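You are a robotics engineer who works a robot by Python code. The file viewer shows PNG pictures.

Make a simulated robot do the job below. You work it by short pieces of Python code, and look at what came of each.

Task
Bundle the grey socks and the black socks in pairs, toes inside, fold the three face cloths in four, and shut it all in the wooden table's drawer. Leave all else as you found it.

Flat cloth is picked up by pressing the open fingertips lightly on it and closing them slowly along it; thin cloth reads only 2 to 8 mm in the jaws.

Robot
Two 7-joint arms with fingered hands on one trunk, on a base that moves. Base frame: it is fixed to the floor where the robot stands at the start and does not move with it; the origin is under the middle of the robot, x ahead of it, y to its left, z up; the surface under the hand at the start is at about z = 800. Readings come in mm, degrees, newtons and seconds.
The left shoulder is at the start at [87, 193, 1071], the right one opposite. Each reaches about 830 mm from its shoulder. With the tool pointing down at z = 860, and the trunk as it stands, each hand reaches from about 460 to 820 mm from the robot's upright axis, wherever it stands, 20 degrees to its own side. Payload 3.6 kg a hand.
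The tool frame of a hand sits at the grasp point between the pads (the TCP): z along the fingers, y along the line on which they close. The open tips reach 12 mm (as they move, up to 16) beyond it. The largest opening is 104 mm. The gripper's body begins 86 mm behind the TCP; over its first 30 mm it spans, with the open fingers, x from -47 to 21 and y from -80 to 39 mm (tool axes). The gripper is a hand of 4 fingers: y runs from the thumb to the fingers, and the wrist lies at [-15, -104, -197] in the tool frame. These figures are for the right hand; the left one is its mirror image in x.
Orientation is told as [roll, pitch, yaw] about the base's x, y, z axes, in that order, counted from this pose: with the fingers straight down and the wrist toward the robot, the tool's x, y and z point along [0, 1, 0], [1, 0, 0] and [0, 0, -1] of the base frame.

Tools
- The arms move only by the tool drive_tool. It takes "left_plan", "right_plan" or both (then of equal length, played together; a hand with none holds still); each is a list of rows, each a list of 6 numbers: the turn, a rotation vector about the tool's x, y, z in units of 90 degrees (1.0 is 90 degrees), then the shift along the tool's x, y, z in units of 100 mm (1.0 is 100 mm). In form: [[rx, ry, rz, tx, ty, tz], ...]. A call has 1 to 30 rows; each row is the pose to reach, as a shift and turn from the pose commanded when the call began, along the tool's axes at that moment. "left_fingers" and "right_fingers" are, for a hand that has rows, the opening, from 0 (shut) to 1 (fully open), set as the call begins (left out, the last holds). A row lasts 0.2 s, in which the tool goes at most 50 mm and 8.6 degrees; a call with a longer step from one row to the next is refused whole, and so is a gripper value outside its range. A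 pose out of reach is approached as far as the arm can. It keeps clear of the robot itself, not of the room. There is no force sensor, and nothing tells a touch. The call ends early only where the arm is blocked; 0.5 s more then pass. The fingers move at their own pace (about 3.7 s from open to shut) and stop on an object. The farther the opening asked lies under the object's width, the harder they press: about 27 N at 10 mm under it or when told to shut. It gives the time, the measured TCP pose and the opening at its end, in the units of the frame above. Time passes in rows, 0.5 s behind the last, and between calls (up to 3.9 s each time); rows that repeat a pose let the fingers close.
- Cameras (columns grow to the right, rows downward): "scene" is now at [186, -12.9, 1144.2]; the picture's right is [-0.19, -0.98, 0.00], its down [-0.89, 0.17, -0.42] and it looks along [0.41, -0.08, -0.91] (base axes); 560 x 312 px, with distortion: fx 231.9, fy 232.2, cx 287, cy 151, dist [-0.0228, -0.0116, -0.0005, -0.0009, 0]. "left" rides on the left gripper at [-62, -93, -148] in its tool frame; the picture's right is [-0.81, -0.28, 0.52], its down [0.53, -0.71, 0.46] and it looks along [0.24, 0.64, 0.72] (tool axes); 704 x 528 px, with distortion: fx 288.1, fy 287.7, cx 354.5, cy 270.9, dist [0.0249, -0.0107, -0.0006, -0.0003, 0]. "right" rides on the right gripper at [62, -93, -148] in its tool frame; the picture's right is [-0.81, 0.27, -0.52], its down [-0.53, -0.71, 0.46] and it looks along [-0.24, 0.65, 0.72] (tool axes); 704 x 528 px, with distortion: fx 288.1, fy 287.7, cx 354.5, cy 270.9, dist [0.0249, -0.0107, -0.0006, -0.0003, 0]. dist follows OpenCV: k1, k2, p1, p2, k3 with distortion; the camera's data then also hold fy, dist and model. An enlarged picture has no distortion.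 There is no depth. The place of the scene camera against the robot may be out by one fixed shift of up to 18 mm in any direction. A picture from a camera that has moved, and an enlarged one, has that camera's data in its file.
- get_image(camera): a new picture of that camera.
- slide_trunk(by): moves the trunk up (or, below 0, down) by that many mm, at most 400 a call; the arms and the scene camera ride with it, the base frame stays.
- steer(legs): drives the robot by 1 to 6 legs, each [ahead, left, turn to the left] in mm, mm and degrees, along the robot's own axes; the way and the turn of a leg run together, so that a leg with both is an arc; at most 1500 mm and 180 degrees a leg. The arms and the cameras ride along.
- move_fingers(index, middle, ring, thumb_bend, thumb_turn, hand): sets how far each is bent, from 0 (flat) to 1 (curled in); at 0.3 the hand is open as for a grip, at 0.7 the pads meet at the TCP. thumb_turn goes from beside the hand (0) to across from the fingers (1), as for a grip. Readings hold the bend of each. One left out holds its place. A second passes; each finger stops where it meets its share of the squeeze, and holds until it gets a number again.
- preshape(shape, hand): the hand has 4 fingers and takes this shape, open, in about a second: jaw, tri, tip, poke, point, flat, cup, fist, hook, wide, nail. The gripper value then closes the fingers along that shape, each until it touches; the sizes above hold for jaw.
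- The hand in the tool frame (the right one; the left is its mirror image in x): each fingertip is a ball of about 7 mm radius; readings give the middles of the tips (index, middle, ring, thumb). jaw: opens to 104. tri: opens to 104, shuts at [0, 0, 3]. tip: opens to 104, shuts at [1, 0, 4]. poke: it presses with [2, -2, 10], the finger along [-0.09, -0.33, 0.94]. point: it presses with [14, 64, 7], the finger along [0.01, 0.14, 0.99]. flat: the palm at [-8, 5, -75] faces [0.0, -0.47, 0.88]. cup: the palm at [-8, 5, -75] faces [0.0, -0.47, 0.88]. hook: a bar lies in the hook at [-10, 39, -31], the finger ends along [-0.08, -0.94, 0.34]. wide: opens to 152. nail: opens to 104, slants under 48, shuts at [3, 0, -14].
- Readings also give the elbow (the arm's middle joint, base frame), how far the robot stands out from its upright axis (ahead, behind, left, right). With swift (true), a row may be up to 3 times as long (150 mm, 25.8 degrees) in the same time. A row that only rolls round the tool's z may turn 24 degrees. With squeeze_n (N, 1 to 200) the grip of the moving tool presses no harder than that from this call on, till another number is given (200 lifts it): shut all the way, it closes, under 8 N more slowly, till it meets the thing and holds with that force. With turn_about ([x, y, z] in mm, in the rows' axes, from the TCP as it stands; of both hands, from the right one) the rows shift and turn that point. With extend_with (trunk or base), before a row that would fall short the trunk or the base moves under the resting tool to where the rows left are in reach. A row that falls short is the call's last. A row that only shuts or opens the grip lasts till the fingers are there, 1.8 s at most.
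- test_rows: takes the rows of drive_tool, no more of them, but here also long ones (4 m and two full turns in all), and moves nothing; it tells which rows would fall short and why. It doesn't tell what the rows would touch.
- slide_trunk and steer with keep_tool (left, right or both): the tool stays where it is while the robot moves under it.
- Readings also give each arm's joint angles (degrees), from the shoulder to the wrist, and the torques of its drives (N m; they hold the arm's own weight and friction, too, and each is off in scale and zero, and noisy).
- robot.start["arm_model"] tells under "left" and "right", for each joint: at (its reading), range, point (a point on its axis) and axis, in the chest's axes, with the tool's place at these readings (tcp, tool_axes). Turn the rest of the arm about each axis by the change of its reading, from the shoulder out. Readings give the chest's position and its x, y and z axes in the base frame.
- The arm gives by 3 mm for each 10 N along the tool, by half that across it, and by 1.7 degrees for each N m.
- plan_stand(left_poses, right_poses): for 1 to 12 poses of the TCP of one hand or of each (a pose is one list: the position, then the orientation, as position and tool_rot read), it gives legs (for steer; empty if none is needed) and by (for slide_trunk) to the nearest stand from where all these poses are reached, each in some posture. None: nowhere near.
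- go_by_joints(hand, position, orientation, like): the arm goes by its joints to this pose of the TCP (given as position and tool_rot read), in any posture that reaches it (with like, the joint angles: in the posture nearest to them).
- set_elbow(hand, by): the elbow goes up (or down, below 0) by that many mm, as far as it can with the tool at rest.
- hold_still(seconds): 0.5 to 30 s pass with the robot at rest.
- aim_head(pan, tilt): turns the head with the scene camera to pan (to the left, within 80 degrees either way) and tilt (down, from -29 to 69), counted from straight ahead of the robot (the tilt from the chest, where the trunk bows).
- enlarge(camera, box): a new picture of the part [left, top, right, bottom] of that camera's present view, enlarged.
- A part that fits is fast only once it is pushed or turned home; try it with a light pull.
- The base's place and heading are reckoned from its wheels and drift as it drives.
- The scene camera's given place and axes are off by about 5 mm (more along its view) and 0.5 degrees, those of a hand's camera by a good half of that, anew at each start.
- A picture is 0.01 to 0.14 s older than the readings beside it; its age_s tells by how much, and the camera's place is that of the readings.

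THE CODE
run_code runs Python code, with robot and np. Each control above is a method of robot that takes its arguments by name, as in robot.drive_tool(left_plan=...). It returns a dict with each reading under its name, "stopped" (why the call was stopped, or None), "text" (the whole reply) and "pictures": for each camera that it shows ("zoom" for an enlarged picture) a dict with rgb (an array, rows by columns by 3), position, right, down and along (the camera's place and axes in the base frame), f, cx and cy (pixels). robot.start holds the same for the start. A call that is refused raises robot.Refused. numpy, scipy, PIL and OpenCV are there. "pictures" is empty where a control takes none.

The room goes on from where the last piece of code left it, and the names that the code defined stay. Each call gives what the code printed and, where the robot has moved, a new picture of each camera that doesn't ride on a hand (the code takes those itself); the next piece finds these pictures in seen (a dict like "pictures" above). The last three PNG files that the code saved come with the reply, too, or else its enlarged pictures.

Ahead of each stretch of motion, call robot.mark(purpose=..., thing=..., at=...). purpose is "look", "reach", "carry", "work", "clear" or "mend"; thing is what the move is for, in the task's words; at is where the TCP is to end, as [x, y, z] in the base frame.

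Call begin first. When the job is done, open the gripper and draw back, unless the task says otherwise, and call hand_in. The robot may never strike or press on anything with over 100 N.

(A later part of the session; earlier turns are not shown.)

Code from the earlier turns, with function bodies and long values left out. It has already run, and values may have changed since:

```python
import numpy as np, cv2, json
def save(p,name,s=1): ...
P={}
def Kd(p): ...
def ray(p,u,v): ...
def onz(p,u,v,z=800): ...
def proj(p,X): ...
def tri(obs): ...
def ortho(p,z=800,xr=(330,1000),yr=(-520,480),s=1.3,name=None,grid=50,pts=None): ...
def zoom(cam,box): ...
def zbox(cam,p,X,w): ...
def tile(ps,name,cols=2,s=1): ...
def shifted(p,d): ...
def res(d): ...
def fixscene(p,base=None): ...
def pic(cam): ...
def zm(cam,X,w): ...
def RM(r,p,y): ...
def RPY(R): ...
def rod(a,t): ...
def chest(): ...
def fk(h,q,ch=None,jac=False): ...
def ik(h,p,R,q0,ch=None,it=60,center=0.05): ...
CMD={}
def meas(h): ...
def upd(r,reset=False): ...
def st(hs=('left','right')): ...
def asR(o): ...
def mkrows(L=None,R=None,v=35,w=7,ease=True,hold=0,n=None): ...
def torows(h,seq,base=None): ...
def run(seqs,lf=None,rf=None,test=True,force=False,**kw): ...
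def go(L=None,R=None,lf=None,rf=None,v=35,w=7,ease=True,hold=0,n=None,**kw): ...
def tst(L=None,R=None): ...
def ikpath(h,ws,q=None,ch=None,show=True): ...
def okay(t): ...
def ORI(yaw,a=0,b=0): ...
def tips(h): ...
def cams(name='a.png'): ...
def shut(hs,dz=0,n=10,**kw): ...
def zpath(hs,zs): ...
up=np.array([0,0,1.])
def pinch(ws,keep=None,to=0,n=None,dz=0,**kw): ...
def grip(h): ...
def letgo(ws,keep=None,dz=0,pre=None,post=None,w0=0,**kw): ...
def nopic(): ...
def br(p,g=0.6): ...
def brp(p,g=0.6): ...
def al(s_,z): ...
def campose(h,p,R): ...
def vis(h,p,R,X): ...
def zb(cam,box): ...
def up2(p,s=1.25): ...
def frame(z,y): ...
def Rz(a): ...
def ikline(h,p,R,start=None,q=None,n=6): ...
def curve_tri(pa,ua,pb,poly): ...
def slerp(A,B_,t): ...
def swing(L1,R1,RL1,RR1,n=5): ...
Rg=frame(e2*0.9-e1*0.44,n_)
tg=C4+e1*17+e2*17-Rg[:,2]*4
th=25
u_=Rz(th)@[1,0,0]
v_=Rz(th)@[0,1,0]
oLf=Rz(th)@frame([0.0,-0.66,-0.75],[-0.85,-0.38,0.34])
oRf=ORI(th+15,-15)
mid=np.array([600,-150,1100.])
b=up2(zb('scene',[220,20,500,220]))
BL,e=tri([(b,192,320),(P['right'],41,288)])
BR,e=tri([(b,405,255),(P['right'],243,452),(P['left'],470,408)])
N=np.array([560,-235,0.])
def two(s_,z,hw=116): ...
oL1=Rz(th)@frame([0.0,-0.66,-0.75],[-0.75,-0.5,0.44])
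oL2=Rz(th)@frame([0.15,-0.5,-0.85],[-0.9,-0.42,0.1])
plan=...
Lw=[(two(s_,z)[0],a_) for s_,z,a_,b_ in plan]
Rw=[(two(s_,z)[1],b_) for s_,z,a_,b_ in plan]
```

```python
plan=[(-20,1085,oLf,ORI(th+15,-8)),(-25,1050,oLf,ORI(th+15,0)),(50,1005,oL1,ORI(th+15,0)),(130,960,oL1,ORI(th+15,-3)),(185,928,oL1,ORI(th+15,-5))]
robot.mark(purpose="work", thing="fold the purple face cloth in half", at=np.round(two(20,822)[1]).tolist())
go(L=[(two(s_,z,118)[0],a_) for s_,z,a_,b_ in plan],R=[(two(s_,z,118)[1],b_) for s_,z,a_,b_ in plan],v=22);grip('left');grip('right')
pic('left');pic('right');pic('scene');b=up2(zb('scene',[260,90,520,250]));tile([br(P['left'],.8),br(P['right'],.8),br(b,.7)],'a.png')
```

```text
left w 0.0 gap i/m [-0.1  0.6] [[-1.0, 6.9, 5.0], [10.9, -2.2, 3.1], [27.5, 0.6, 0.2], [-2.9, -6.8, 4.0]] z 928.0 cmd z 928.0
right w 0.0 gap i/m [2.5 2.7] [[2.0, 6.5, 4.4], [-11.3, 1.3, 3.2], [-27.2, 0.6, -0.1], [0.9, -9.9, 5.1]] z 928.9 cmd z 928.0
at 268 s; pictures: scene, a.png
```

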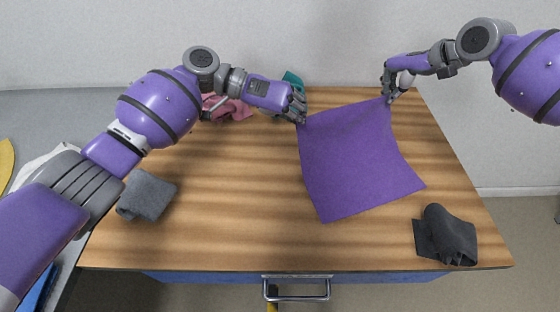

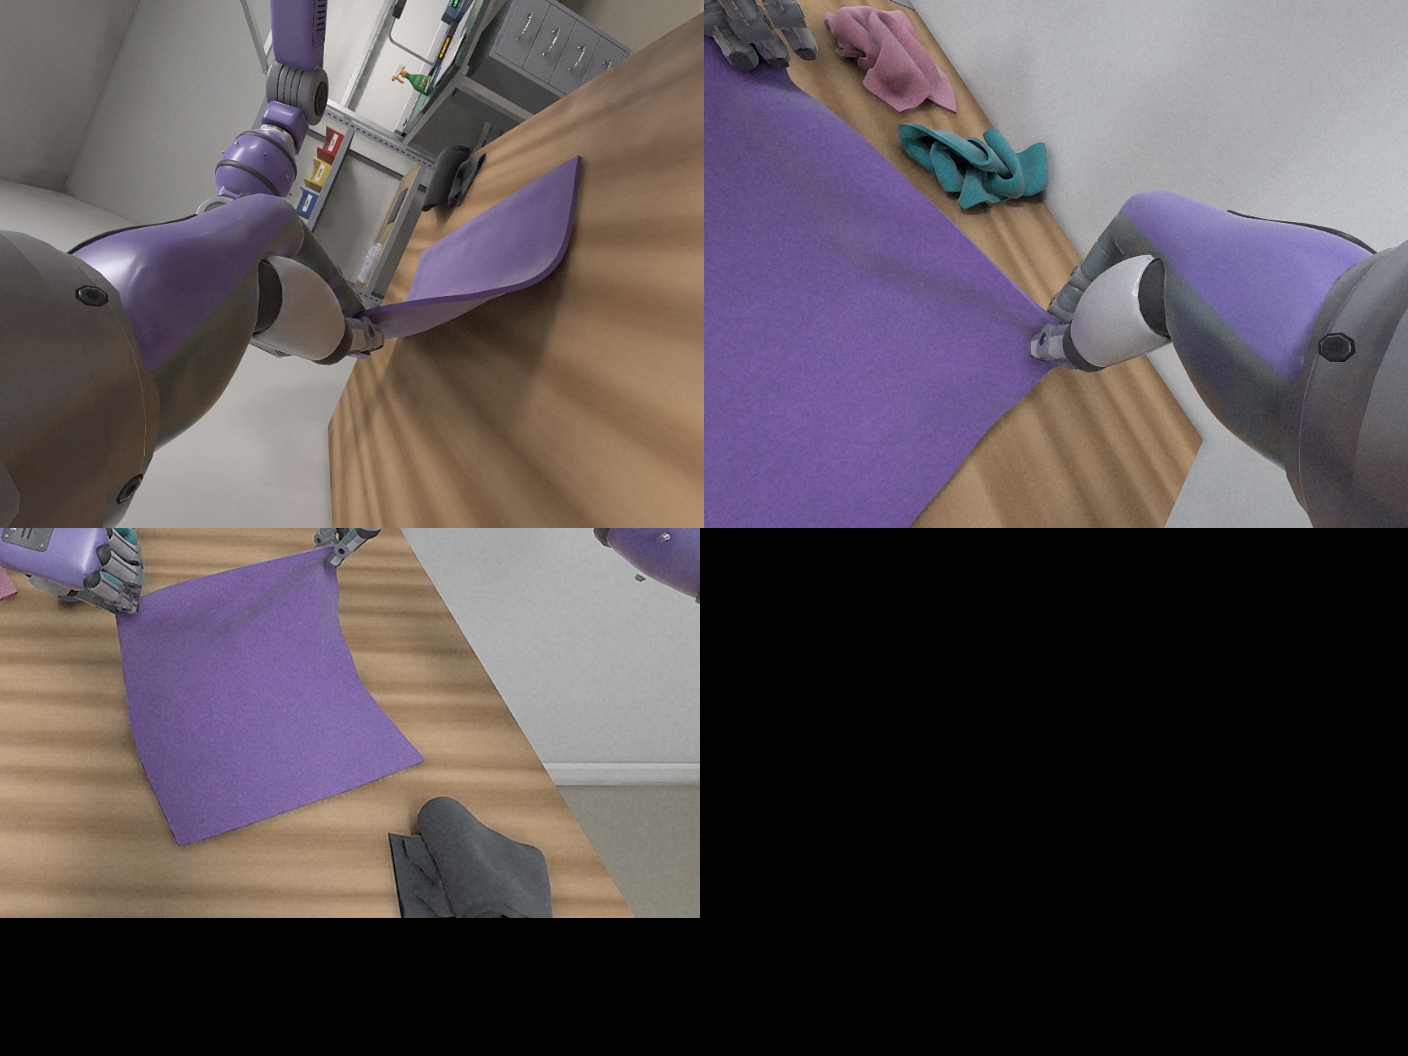

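```python
NL=onz(b,179,317,804);NR=onz(b,423,232,804);print(NL,NR,np.linalg.norm(NL-NR),tri([(b,179,317),(P['left'],579,156)]))
NL=NL+[0,-4,0];NR=NR+[0,-4,0]
v_=(NL-NR)/np.linalg.norm(NL-NR);u_=np.cross(v_,up);th=np.degrees(np.arctan2(u_[1],u_[0]));N=(NL+NR)/2;N[2]=0;print(th,N,(CMD['left'][0]-N)@u_,(CMD['left'][0]-N)@v_,(CMD['right'][0]-N)@u_,(CMD['right'][0]-N)@v_)
plan=[(135,928,oL1,ORI(th+15,-10)),(80,905,slerp(oL1,oL2,.7),ORI(th+15,-18)),(38,865,oL2,ORI(th+12,-25)),(26,838,oL2,ORI(th+10,-28))]
go(L=[(two(s_,z,118)[0],a_) for s_,z,a_,b_ in plan],R=[(two(s_,z,118)[1],b_) for s_,z,a_,b_ in plan],v=20);grip('left');grip('right')
pic('left');pic('right');pic('scene');b=up2(zb('scene',[280,120,500,250]));a=zm('left',NL,300);c=zm('right',NR,300);tile([br(a,.8),br(c,.8),br(b,.7)],'a.png')
```

```text
[ 484.7603732  -113.99873146  804.        ] [ 596.35209837 -366.36103046  804.        ] 275.93376576217725 (array([ 487.83753312, -115.58509478,  799.60802168]), [1.5, 1.5])
23.85446670996777 [ 540.55623578 -244.17988096    0.        ] 204.09924403721342 122.20728329568574 208.81735500579637 -113.745549763992
left w 0.0 gap i/m [-0.1  0.6] [[-1.0, 6.9, 5.0], [10.9, -2.2, 3.1], [27.5, 0.6, 0.2], [-2.9, -6.8, 4.0]] z 837.9 cmd z 838.0
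right w 0.0 gap i/m [2.5 2.7] [[2.0, 6.5, 4.4], [-11.3, 1.3, 3.2], [-27.2, 0.6, -0.1], [0.9, -9.9, 5.1]] z 838.9 cmd z 838.0
at 271 s; pictures: scene, a.png
```

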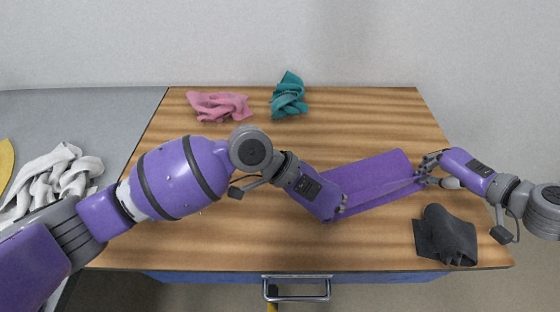

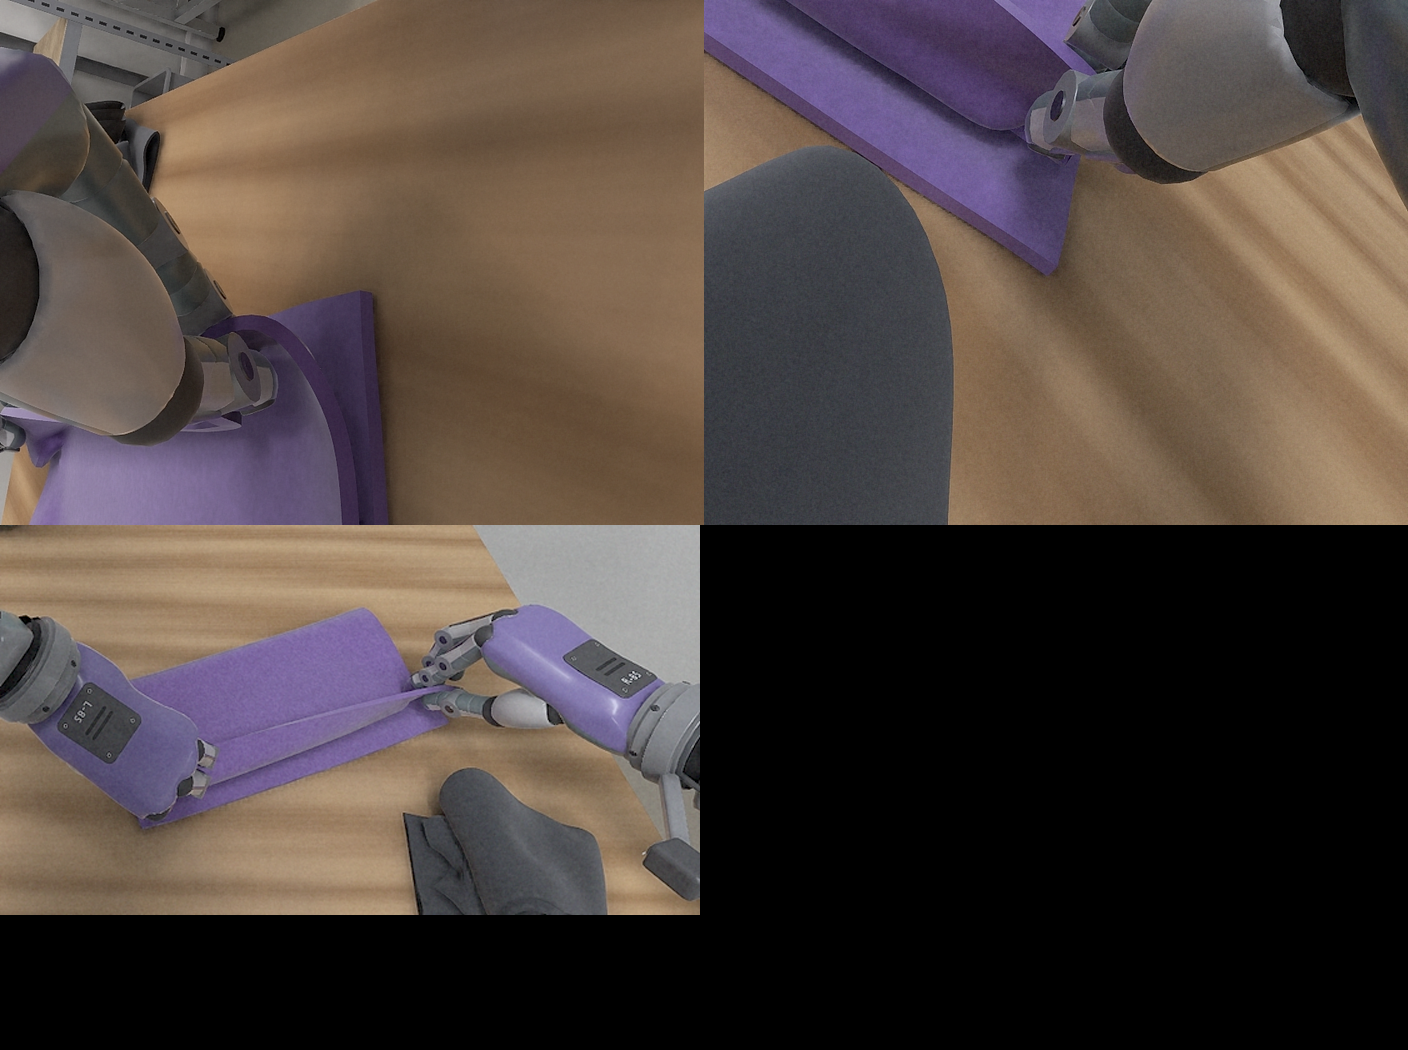

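```python
def uv(X): return np.round([(X-N)@u_,(X-N)@v_,X[2]],1)
for q in[(363,84),(250,119),(150,153)]:print(uv(onz(b,*q,815)+[0,-4,0]))
print('near',uv(onz(b,141,303,803)+[0,-4,0]),uv(onz(b,447,199,803)+[0,-4,0]),uv(onz(a,374,293,801)),uv(onz(c,345,275,801)))
d=zm('scene',CMD['right'][0],60);e=zm('right',CMD['left'][0],130);tile([br(up2(d),.7),br(e,.7)],'a.png')
```

```text
[ 119.8 -139.   815. ]
[118.3 -19.1 815. ]
[114.1  80.3 815. ]
near [6.000e-01 1.392e+02 8.030e+02] [  -1.4 -137.9  803. ] [  9.3 141.8 801. ] [  -1.  -138.2  801. ]
at 271 s; pictures: a.png
```

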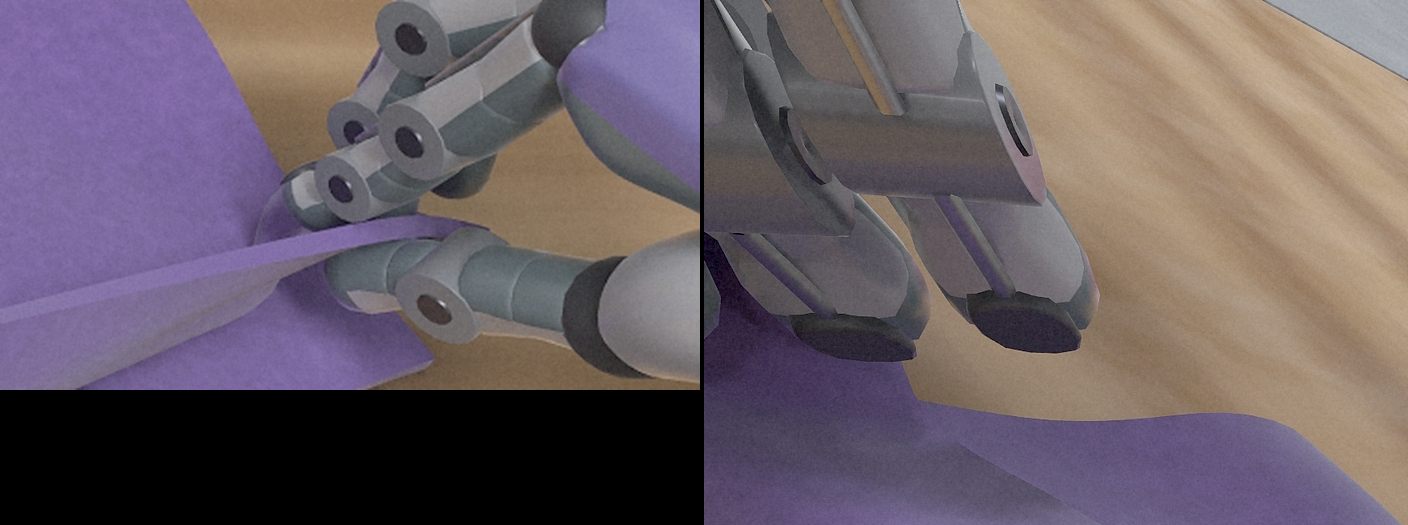

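```python
plan=[(62,862,oL2,ORI(th+10,-28)),(50,842,oL2,ORI(th+10,-30)),(36,825,oL2,ORI(th+10,-32))]
go(L=[(two(s_,z,118)[0],a_) for s_,z,a_,b_ in plan],R=[(two(s_,z,118)[1],b_) for s_,z,a_,b_ in plan],v=14)
pic('scene');b=up2(zb('scene',[280,120,500,250]));save(brp(b),'a.png')
```

```text
at 273 s; pictures: scene, a.png
```

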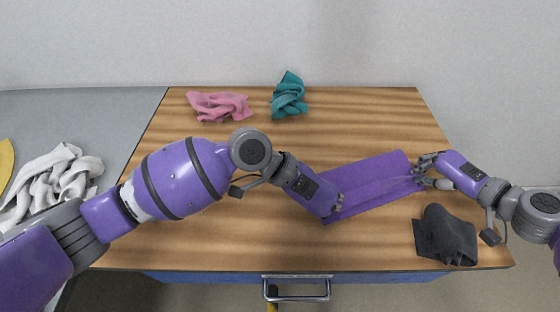

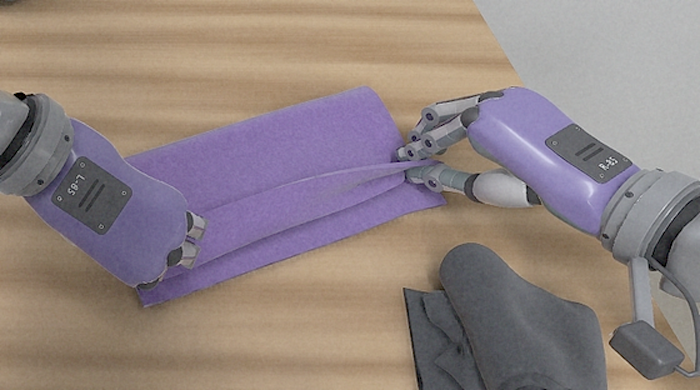

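```python
plan=[(75,872,oL2,ORI(th+10,-28)),(112,900,oL2,ORI(th+10,-28))]
go(L=[(two(s_,z,118)[0],a_) for s_,z,a_,b_ in plan],R=[(two(s_,z,118)[1],b_) for s_,z,a_,b_ in plan],v=20)
plan=[(78,868,oL2,ORI(th+10,-30)),(50,838,oL2,ORI(th+10,-32)),(38,823,oL2,ORI(th+10,-32))]
go(L=[(two(s_,z,118)[0],a_) for s_,z,a_,b_ in plan],R=[(two(s_,z,118)[1],b_) for s_,z,a_,b_ in plan],v=14)
pic('scene');b=up2(zb('scene',[280,120,500,250]));save(brp(b),'a.png')
```

```text
at 278 s; pictures: scene, a.png
```

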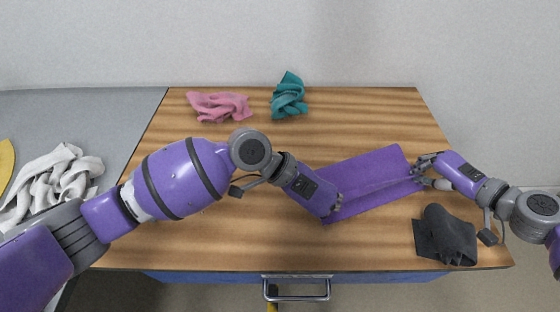

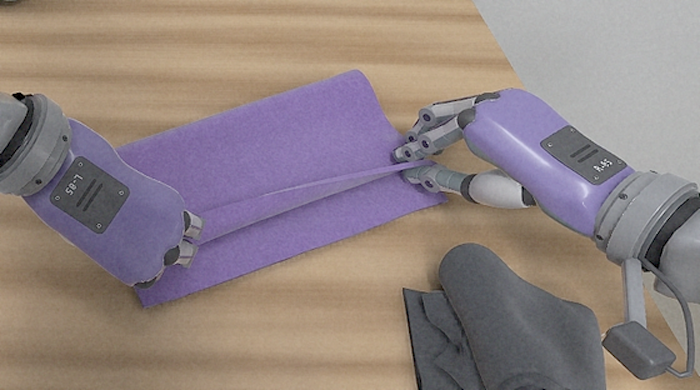

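```python
cr=[uv(onz(b,*q,816)+[0,-4,0]) for q in[(356,70),(250,103),(130,145)]];print(cr)
s_end=38-2*max(0,np.mean([c_[0] for c_ in cr])-130);print(s_end)
go(L=[(two(s_end,822,118)[0],oL2)],R=[(two(s_end,822,118)[1],ORI(th+10,-32))],v=8)
robot.mark(purpose="clear", thing="purple face cloth", at=np.round(two(0,900,170)[1]).tolist())
letgo({'left':34,'right':34},keep={'left':-0.7,'right':0.7},dz=9,post=dict(L=[(two(5,860,140)[0],oL2),(two(55,905,165)[0],ORI(th-90,0))],R=[(two(5,865,140)[1],ORI(th+10,-28)),(two(20,915,175)[1],ORI(th+25,-10))],v=22))
pic('left');pic('right');pic('scene');b=up2(zb('scene',[280,120,500,250]));tile([br(P['left'],.8),br(P['right'],.8)],'a.png')
ortho(brp(b),z=808,xr=(440,780),yr=(-420,-20),s=1.8,name='o2.png')
```

```text
[array([ 136.3, -143.3,  816. ]), array([133.9, -28.3, 816. ]), array([127. ,  93.1, 816. ])]
33.19999999999999
at 284 s; pictures: scene, a.png, o2.png
```

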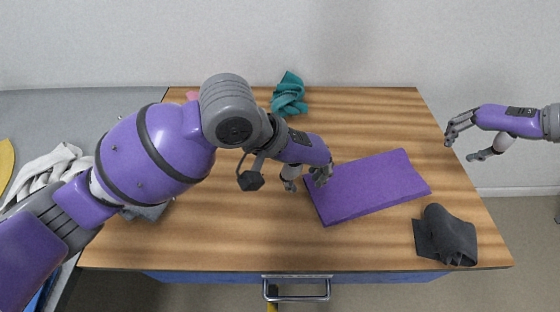

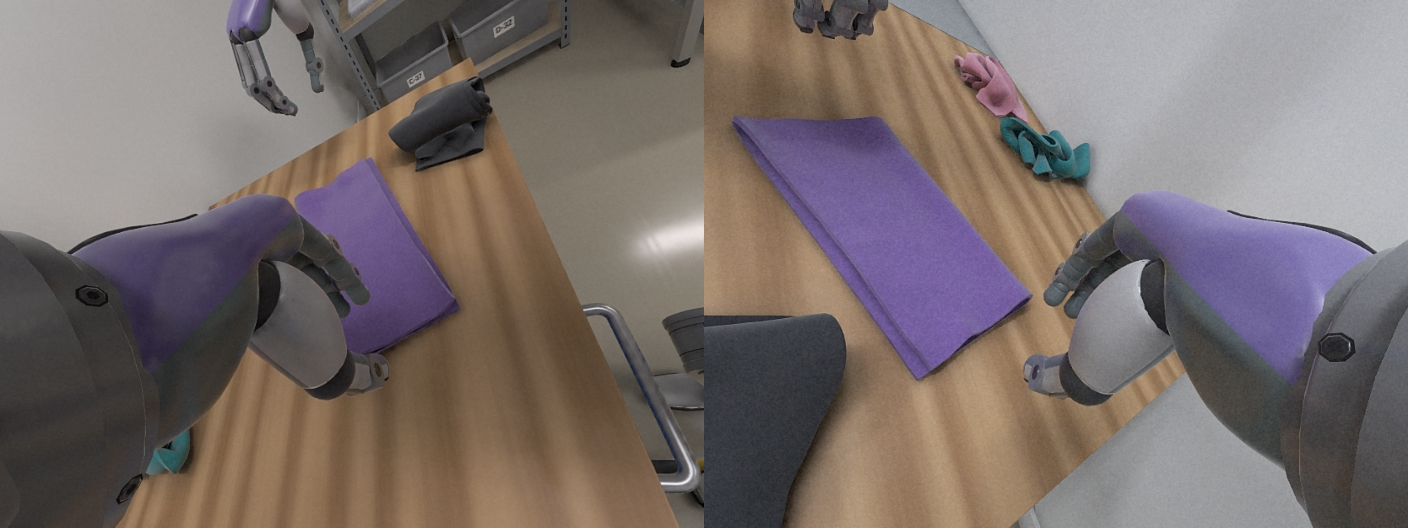

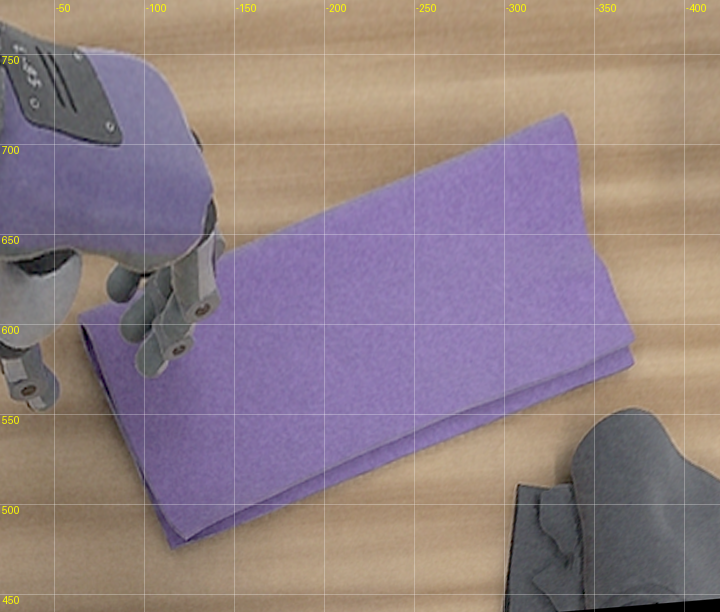

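```python
E0=np.array([539,-95,0.]);E1=np.array([645,-356,0.]);v_=(E0-E1)/np.linalg.norm(E0-E1);u_=np.cross(v_,up);yw=np.degrees(np.arctan2(v_[1],v_[0]));print(yw,np.linalg.norm(E0-E1))
def al(s_,z,lat=0): return E0-v_*s_+u_*lat+up*z
o=ORI(yw,6)
W=[(al(110,915),ORI(yw-25,0)),(al(16,870,-2),o),(al(13,835,-2),o),(al(13,812.5,-2),o)]
W2=[(al(45,865,-2),ORI(yw,2)),(al(115,925,-2),ORI(yw,-4))];W3=[(al(190,900,-2),ORI(yw,-12)),(al(245,828,-2),ORI(yw,-22))]
tst(R=W+W2+W3)
robot.mark(purpose="reach", thing="purple face cloth", at=np.round(W[-1][0]).tolist())
go(R=W,L=[([560,40,915],ORI(-60)),([570,110,920],ORI(-55))],rf=34,v=24);grip('right')
pinch({'right':34},keep={'right':-0.8},dz=-1,squeeze_n=20);grip('right')
robot.mark(purpose="work", thing="fold the purple face cloth in four", at=np.round(W3[-1][0]).tolist())
go(R=W2,v=18);grip('right')
pic('left');pic('right');pic('scene');a=zm('left',al(115,870),200);b=up2(zb('scene',[280,120,500,250]));tile([br(a,.8),br(P['right'],.8),br(b,.7)],'a.png')
```

```text
112.10355977444938 281.70374509402603
right hand would fall short: row 8 (row 8: joint 1, 5 at its end (1 is at the shoulder); short by 35.0 mm and 4.0 degrees; another posture of the arm reaches the last pose; with extend_with the robot looks for a place from which the rows are in reach)
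right fingertips at the last pose, as now bent (base frame): [[615.0, -303.0, 834.0], [631.0, -296.0, 834.0], [645.0, -291.0, 837.0], [638.0, -343.0, 817.0]]
right w 34.7 gap i/m [35.6 36.4] [[5.8, 24.1, 3.3], [-11.2, 23.9, 4.1], [-27.3, 25.0, 1.9], [0.3, -25.2, 3.1]] z 814.2 cmd z 812.5
right w 0.0 gap i/m [7.1 8.4] [[6.1, 5.1, 4.8], [-11.1, 4.8, 4.6], [-28.1, 0.0, 0.4], [-0.5, -14.9, 3.0]] z 814.2 cmd z 811.5
right w 0.0 gap i/m [5.5 6.9] [[6.6, 6.2, 5.2], [-9.0, 6.0, 6.2], [-28.1, 0.0, 0.4], [0.7, -12.3, 3.4]] z 925.7 cmd z 925.0
at 292 s; pictures: scene, a.png
```

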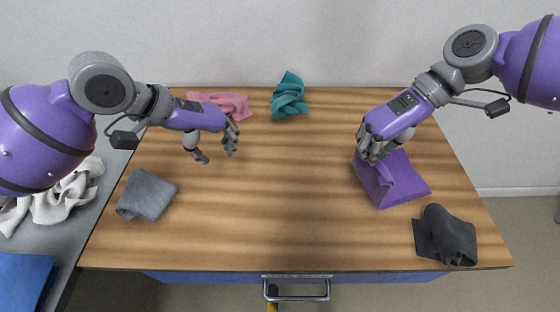

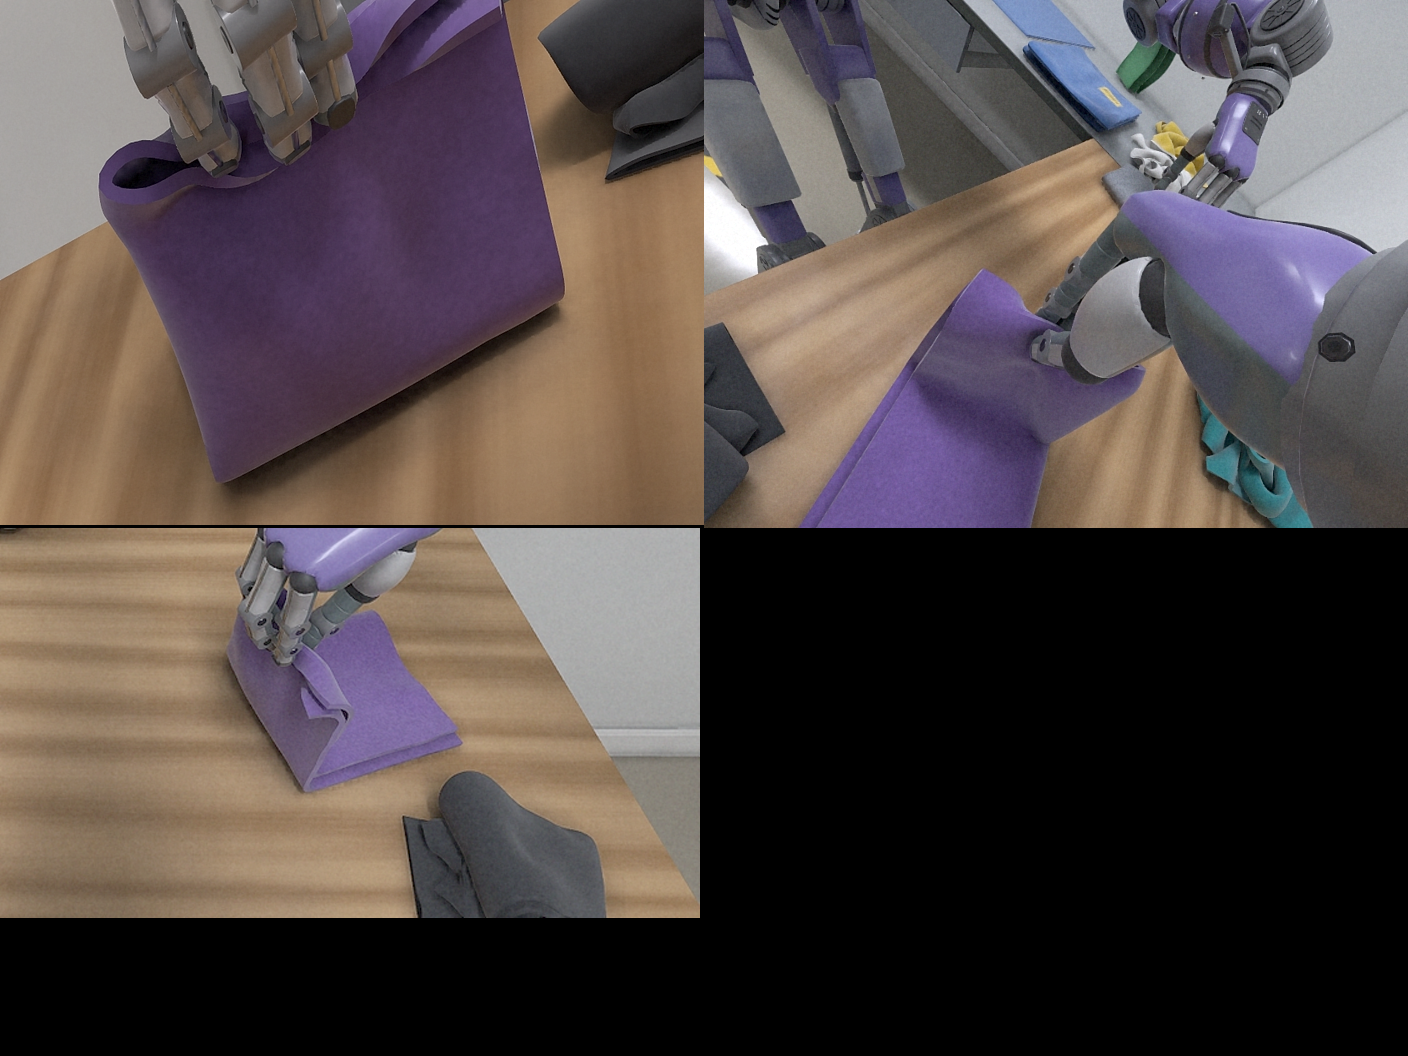

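```python
st(['right']);print(onz(b,461,214,804),onz(b,378,86,815))
for tl,dy in[(-10,0),(-5,0),(-15,-12),(-20,-20)]:
    W3=[(al(175,905,-2),ORI(yw+dy/2,tl/2-2)),(al(222,860,-2),ORI(yw+dy,tl)),(al(236,828,-2),ORI(yw+dy,tl))]
    s_=mkrows(R=W3,v=16);t=robot.test_rows(right_plan=torows('right',s_['right']));print(tl,dy,t['text'].split('\n')[0])
nopic()
```

```text
R [580.8, -201.9, 925.7] [-0.1, -4.0, 112.1] w 0.0 cmd [ 580.4 -202.3  925. ] q [-53, 126, 62, 97, 138, -60, -87]
[ 581.25051408 -374.04170268  804.        ] [ 705.52913382 -332.70168437  815.        ]
-10 0 every row is in reach
-5 0 every row is in reach
-15 -12 right hand would fall short: row 12 (row 12: joint 1, 5 at its end (1 is at the shoulder); short by 8.0 mm and 0.0 degrees; another posture of the arm reaches the last pose; with extend_with the robot looks for a place from which the rows are in reach)
-20 -20 right hand would fall short: row 10, 11, 12 (row 10: joint 1, 5 at its end (1 is at the shoulder); short by 17.0 mm and 1.0 degrees; another posture of the arm reaches the last pose; with extend_with the robot looks for a place from which the rows are in reach)
at 292 s; pictures: scene, n.png
```

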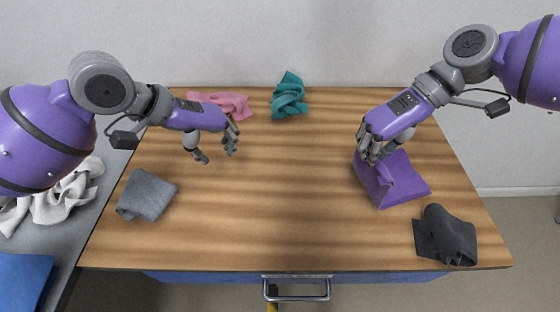

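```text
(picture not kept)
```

```python
W3=[(al(168,902,-2),ORI(yw,-7)),(al(210,860,-2),ORI(yw,-10)),(al(232,828,-2),ORI(yw,-10))]
go(R=W3,v=16)
pic('left');pic('right');pic('scene');a=zm('left',al(200,820),170);b=up2(zb('scene',[330,130,480,220]));tile([br(a,.8),br(P['right'],.8),br(b,.7)],'a.png')
```

```text
at 295 s; pictures: scene, a.png
```

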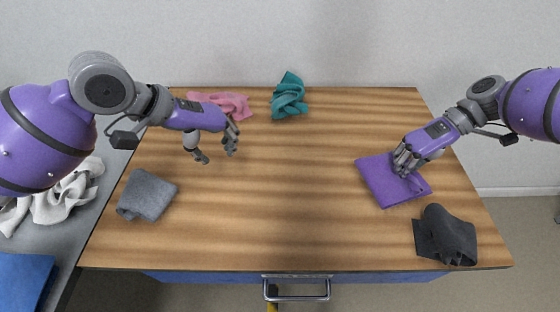

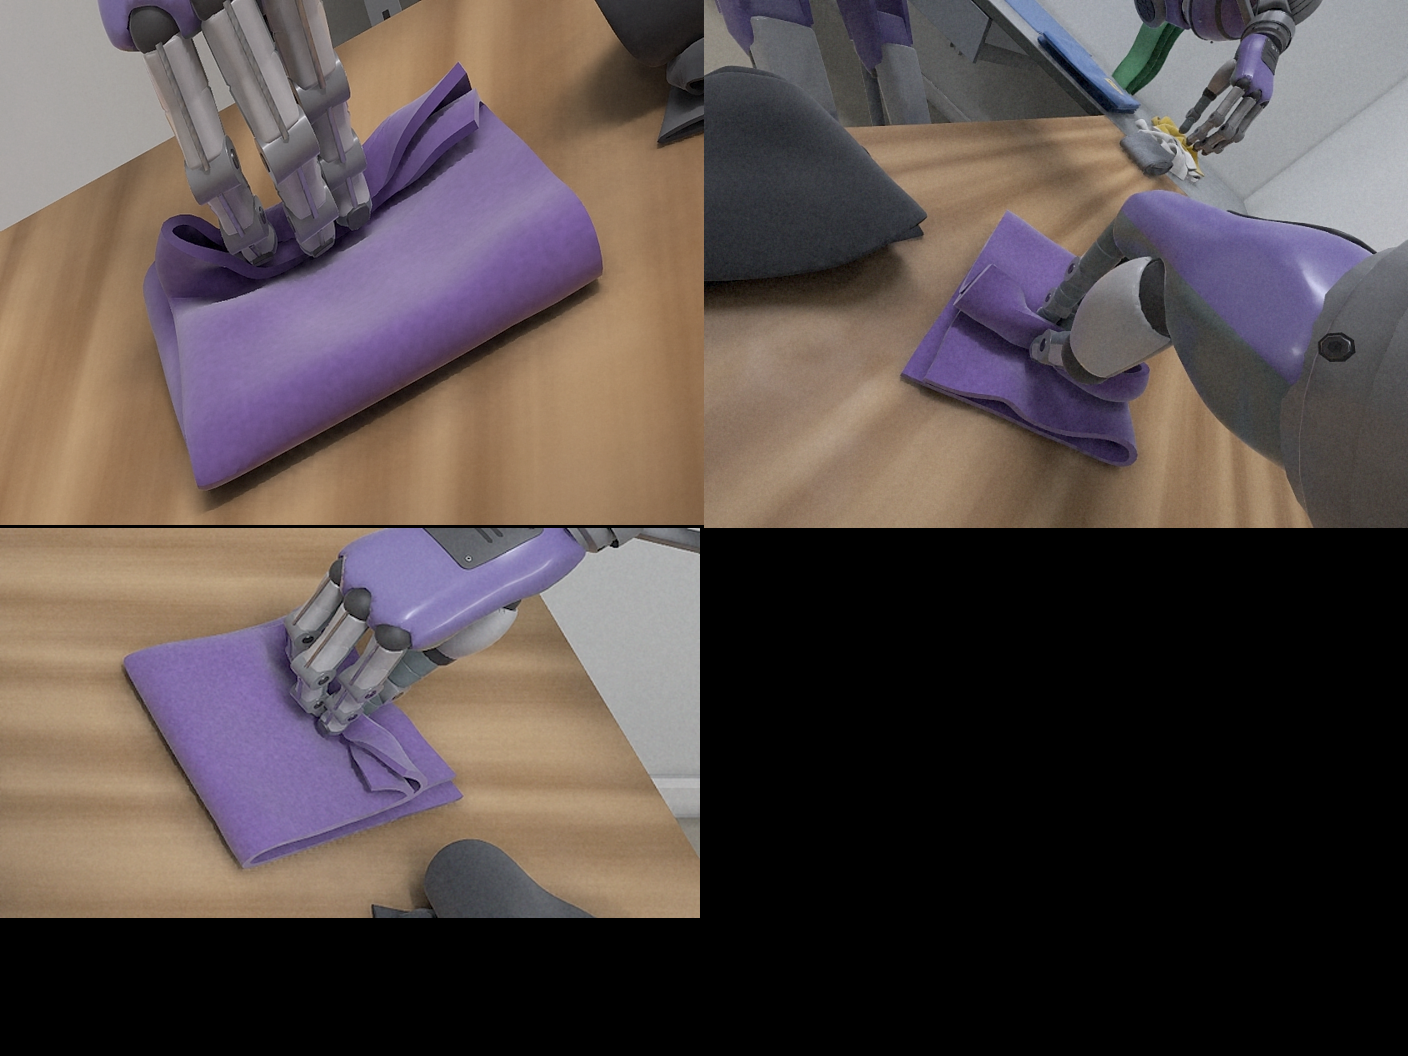

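```python
end=onz(b,461,269,803);k1=onz(b,243,338,812);k2=onz(b,124,132,815)
d1=(k1-end)@v_;d2=(k2-end)@v_;print(d1,d2)
s_end=232+2*np.clip((d1+d2)/2-127,0,10);print(s_end)
if s_end>234: go(R=[(al(s_end,828,-2),ORI(yw,-10))],v=8)
robot.mark(purpose="clear", thing="purple face cloth", at=np.round(al(270,920)).tolist())
letgo({'right':32},keep={'right':1},dz=6,post=dict(R=[(al(s_end+38,838,-2),ORI(yw,-6)),(al(s_end+45,880,-2),ORI(yw-8,0)),(al(s_end+35,925,-2),ORI(yw-20,0))],v=18))
pic('left');pic('right');pic('scene');a=zm('left',al(200,820),170);b=up2(zb('scene',[330,130,480,220]));tile([br(a,.8),br(P['right'],.8)],'a.png')
ortho(brp(b),z=818,xr=(500,740),yr=(-420,-160),s=2,name='o2.png')
```

```text
144.21805363753944 141.2142006603341
252.0
at 300 s; pictures: scene, a.png, o2.png
```

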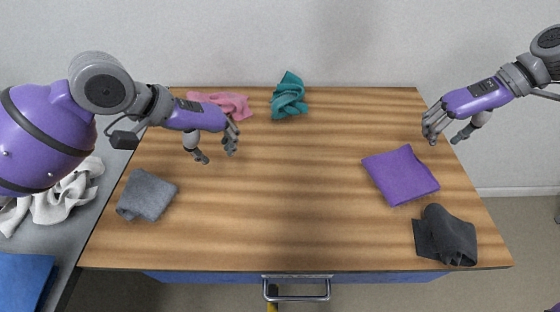

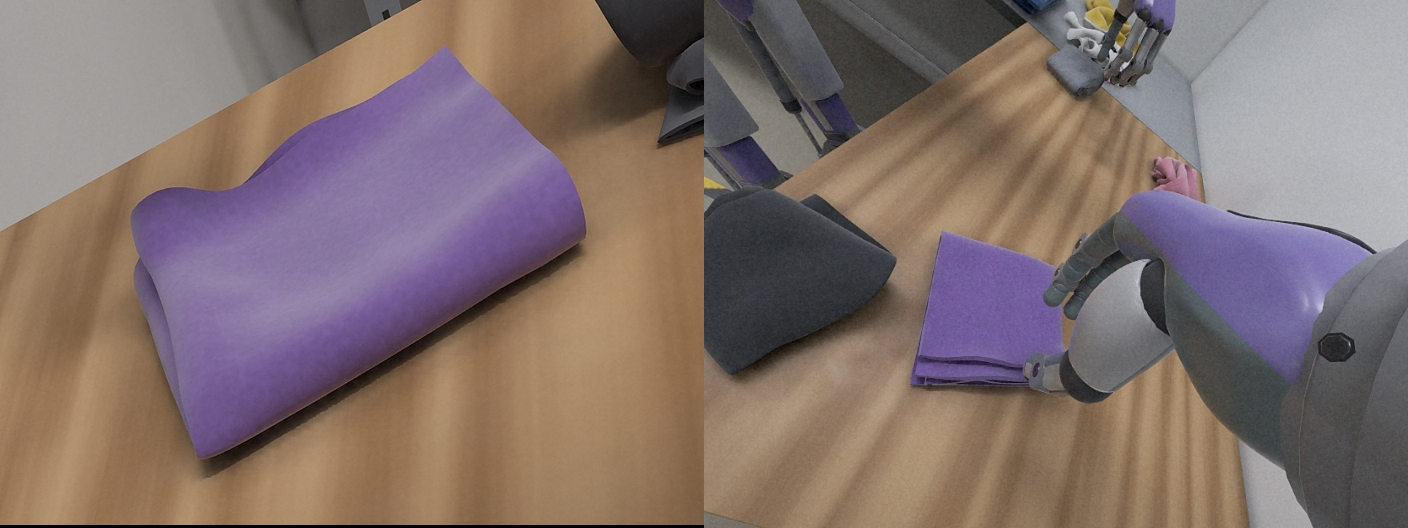

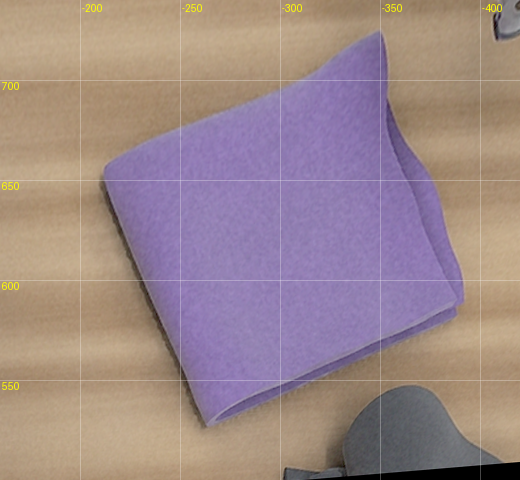

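```python
c=zm('right',[620,-375,815],190);t=up2(zm('scene',[880,0,835],94));k=up2(zm('scene',[860,200,815],110));
tile([br(c,.8),br(zm('left',[860,-10,830],150),.8),br(t,.8),br(k,.8)],'a.png');st()
```

```text
L [570.3, 110.2, 919.5] [0.1, -0.1, -55.3] w 33.9 cmd [570. 110. 920.] q [64, 53, -38, 117, 74, -71, -13]
R [645.9, -360.9, 925.5] [0.0, 0.2, 92.2] w 32.4 cmd [ 645.1 -361.7  925. ] q [-43, 121, 44, 76, 149, -64, -96]
at 300 s; pictures: a.png
```

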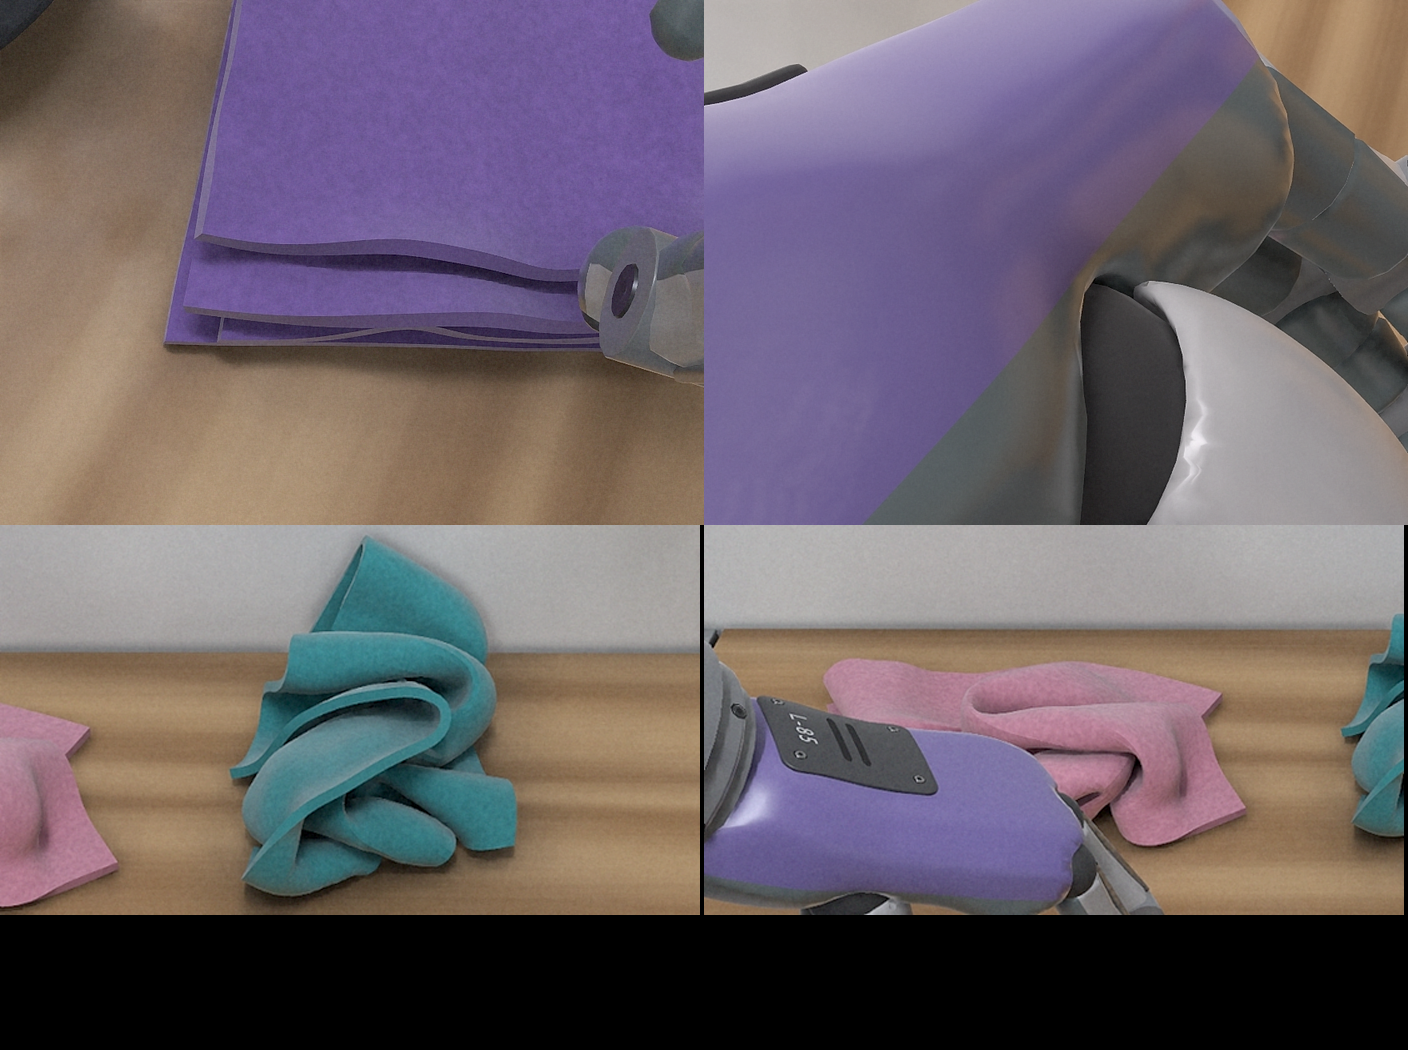

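```python
Cp=onz(k,541,288,806)+[0,-4,0];print(Cp,onz(k,460,315,806),onz(k,505,220,808),onz(k,518,168,806))
robot.mark(purpose="reach", thing="corner of the pink face cloth", at=np.round(Cp+[8,22,6]).tolist())
go(L=[([720,130,915],ORI(-35,-4)),([795,140,880],ORI(-20,-2))],lf=44,v=28)
pic('left');pic('scene');a=zm('left',Cp+[10,20,0],240);k2=up2(zm('scene',Cp,80));tile([br(a,.8),br(k2,.8)],'a.png')
```

```text
[811.55686442  90.84863687 806.        ] [788.98441525 130.68055102 806.        ] [859.30541754 121.86703289 808.        ] [905.16197945 123.93508859 806.        ]
at 302 s; pictures: scene, a.png
```

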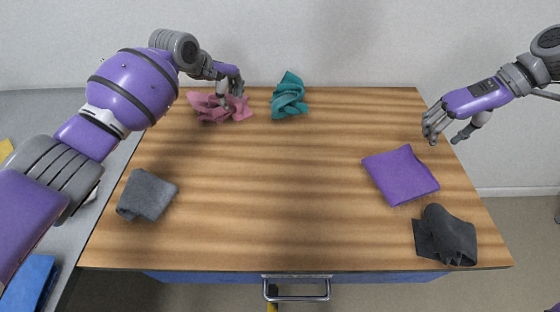

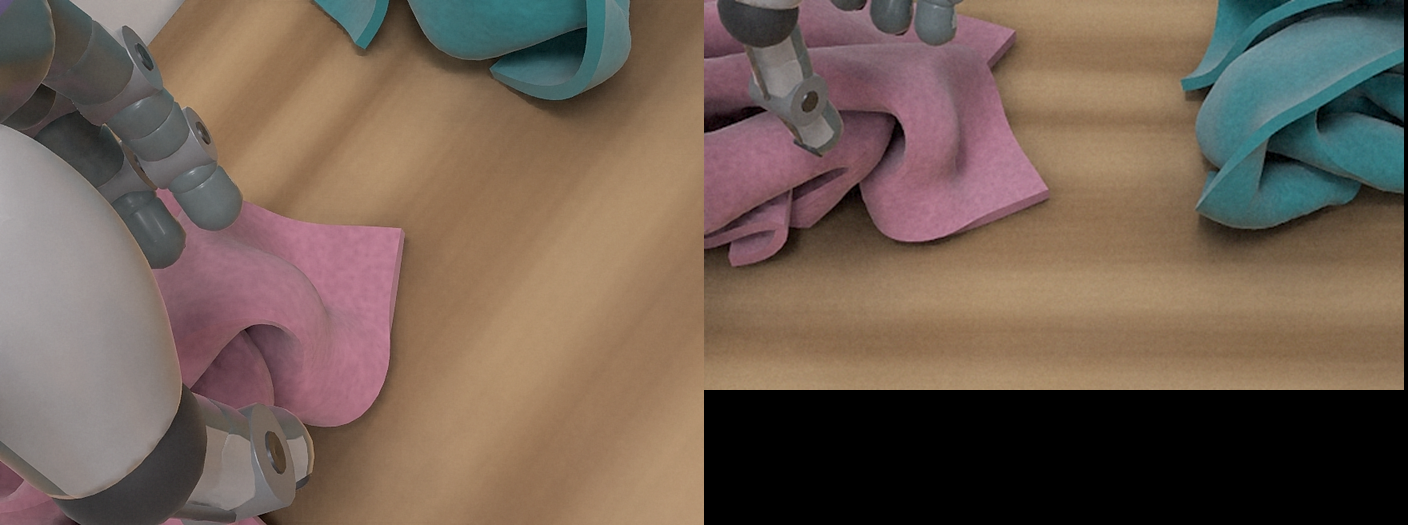

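```python
print('pink',tri([(a,402,228),(k2,344,191)]),'teal far',tri([(a,362,48),(k2,479,80)]),'teal near',tri([(a,492,68),(k2,493,208)]))
ortho(brp(a,.8),z=806,xr=(760,880),yr=(60,180),s=4,name='o2.png',grid=20)
```

```text
pink (array([816.6514443 ,  94.39446268, 805.78378206]), [1.5, 1.5]) teal far (array([873.31694399,  54.12578214, 811.6645589 ]), [0.3, 0.3]) teal near (array([829.47279283,  39.64672417, 798.12863887]), [8.0, 8.0])
at 302 s; pictures: o2.png
```

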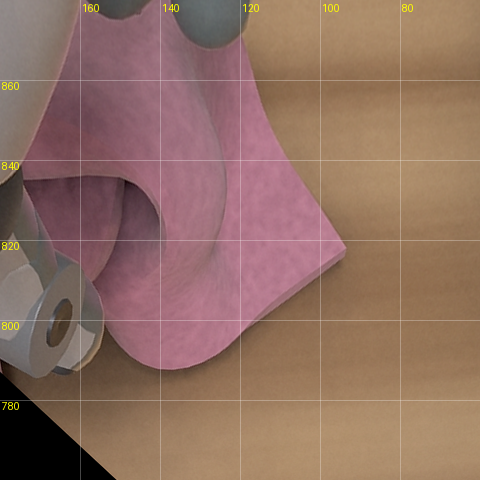

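```python
o=ORI(-10)
go(L=[([818,116,845],o),([820,113,811],o)],lf=36,v=18);grip('left')
pinch({'left':36},squeeze_n=20);grip('left')
robot.mark(purpose="carry", thing="pink face cloth", at=[690,-20,1175])
W=[([812,116,870],o),([770,95,1020],ORI(-30,-12)),([690,-10,1175],ORI(-70,-25))]
go(L=W,v=30);grip('left')
robot.mark(purpose="reach", thing="corner of the pink face cloth", at=[660,-70,935])
upd(robot.go_by_joints(hand='right',position=[645,-175,975],orientation=[30,-36,-18],like=[58,55,-58,136,-20,-66,107]));CMD['right']=meas('right');st()
pic('left');pic('right');pic('scene');b=up2(zb('scene',[190,20,400,190]));tile([br(P['left'],.8),br(P['right'],.8),br(b,.8)],'a.png')
```

```text
left w 33.5 gap i/m [38.  37.6] [[-6.0, 25.4, 5.0], [11.6, 24.0, 2.6], [26.4, 25.0, 0.1], [-0.3, -26.2, 2.7]] z 814.1 cmd z 811.0
left w 0.0 gap i/m [-4.9 -0.2] [[-8.1, 0.1, 3.5], [11.3, 3.5, 3.2], [28.0, -0.4, 0.7], [-0.1, -4.2, 3.2]] z 814.1 cmd z 811.0
left w 0.0 gap i/m [-2.7 -1.7] [[-4.8, -0.9, 2.0], [13.8, 4.3, 3.3], [28.2, 4.2, 0.3], [2.6, 7.1, -0.8]] z 1175.2 cmd z 1175.0
L [690.5, -9.7, 1174.8] [0.1, -25.1, -70.0] w 0.0 cmd [ 690.  -10. 1175.] q [97, 23, -30, 84, 90, -81, -26]
R [645.5, -174.6, 975.4] [29.8, -36.0, -18.0] w 32.2 cmd [ 645.5 -174.6  975.4] q [54, 55, -55, 137, -20, -69, 100]
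at 314 s; pictures: scene, a.png
```

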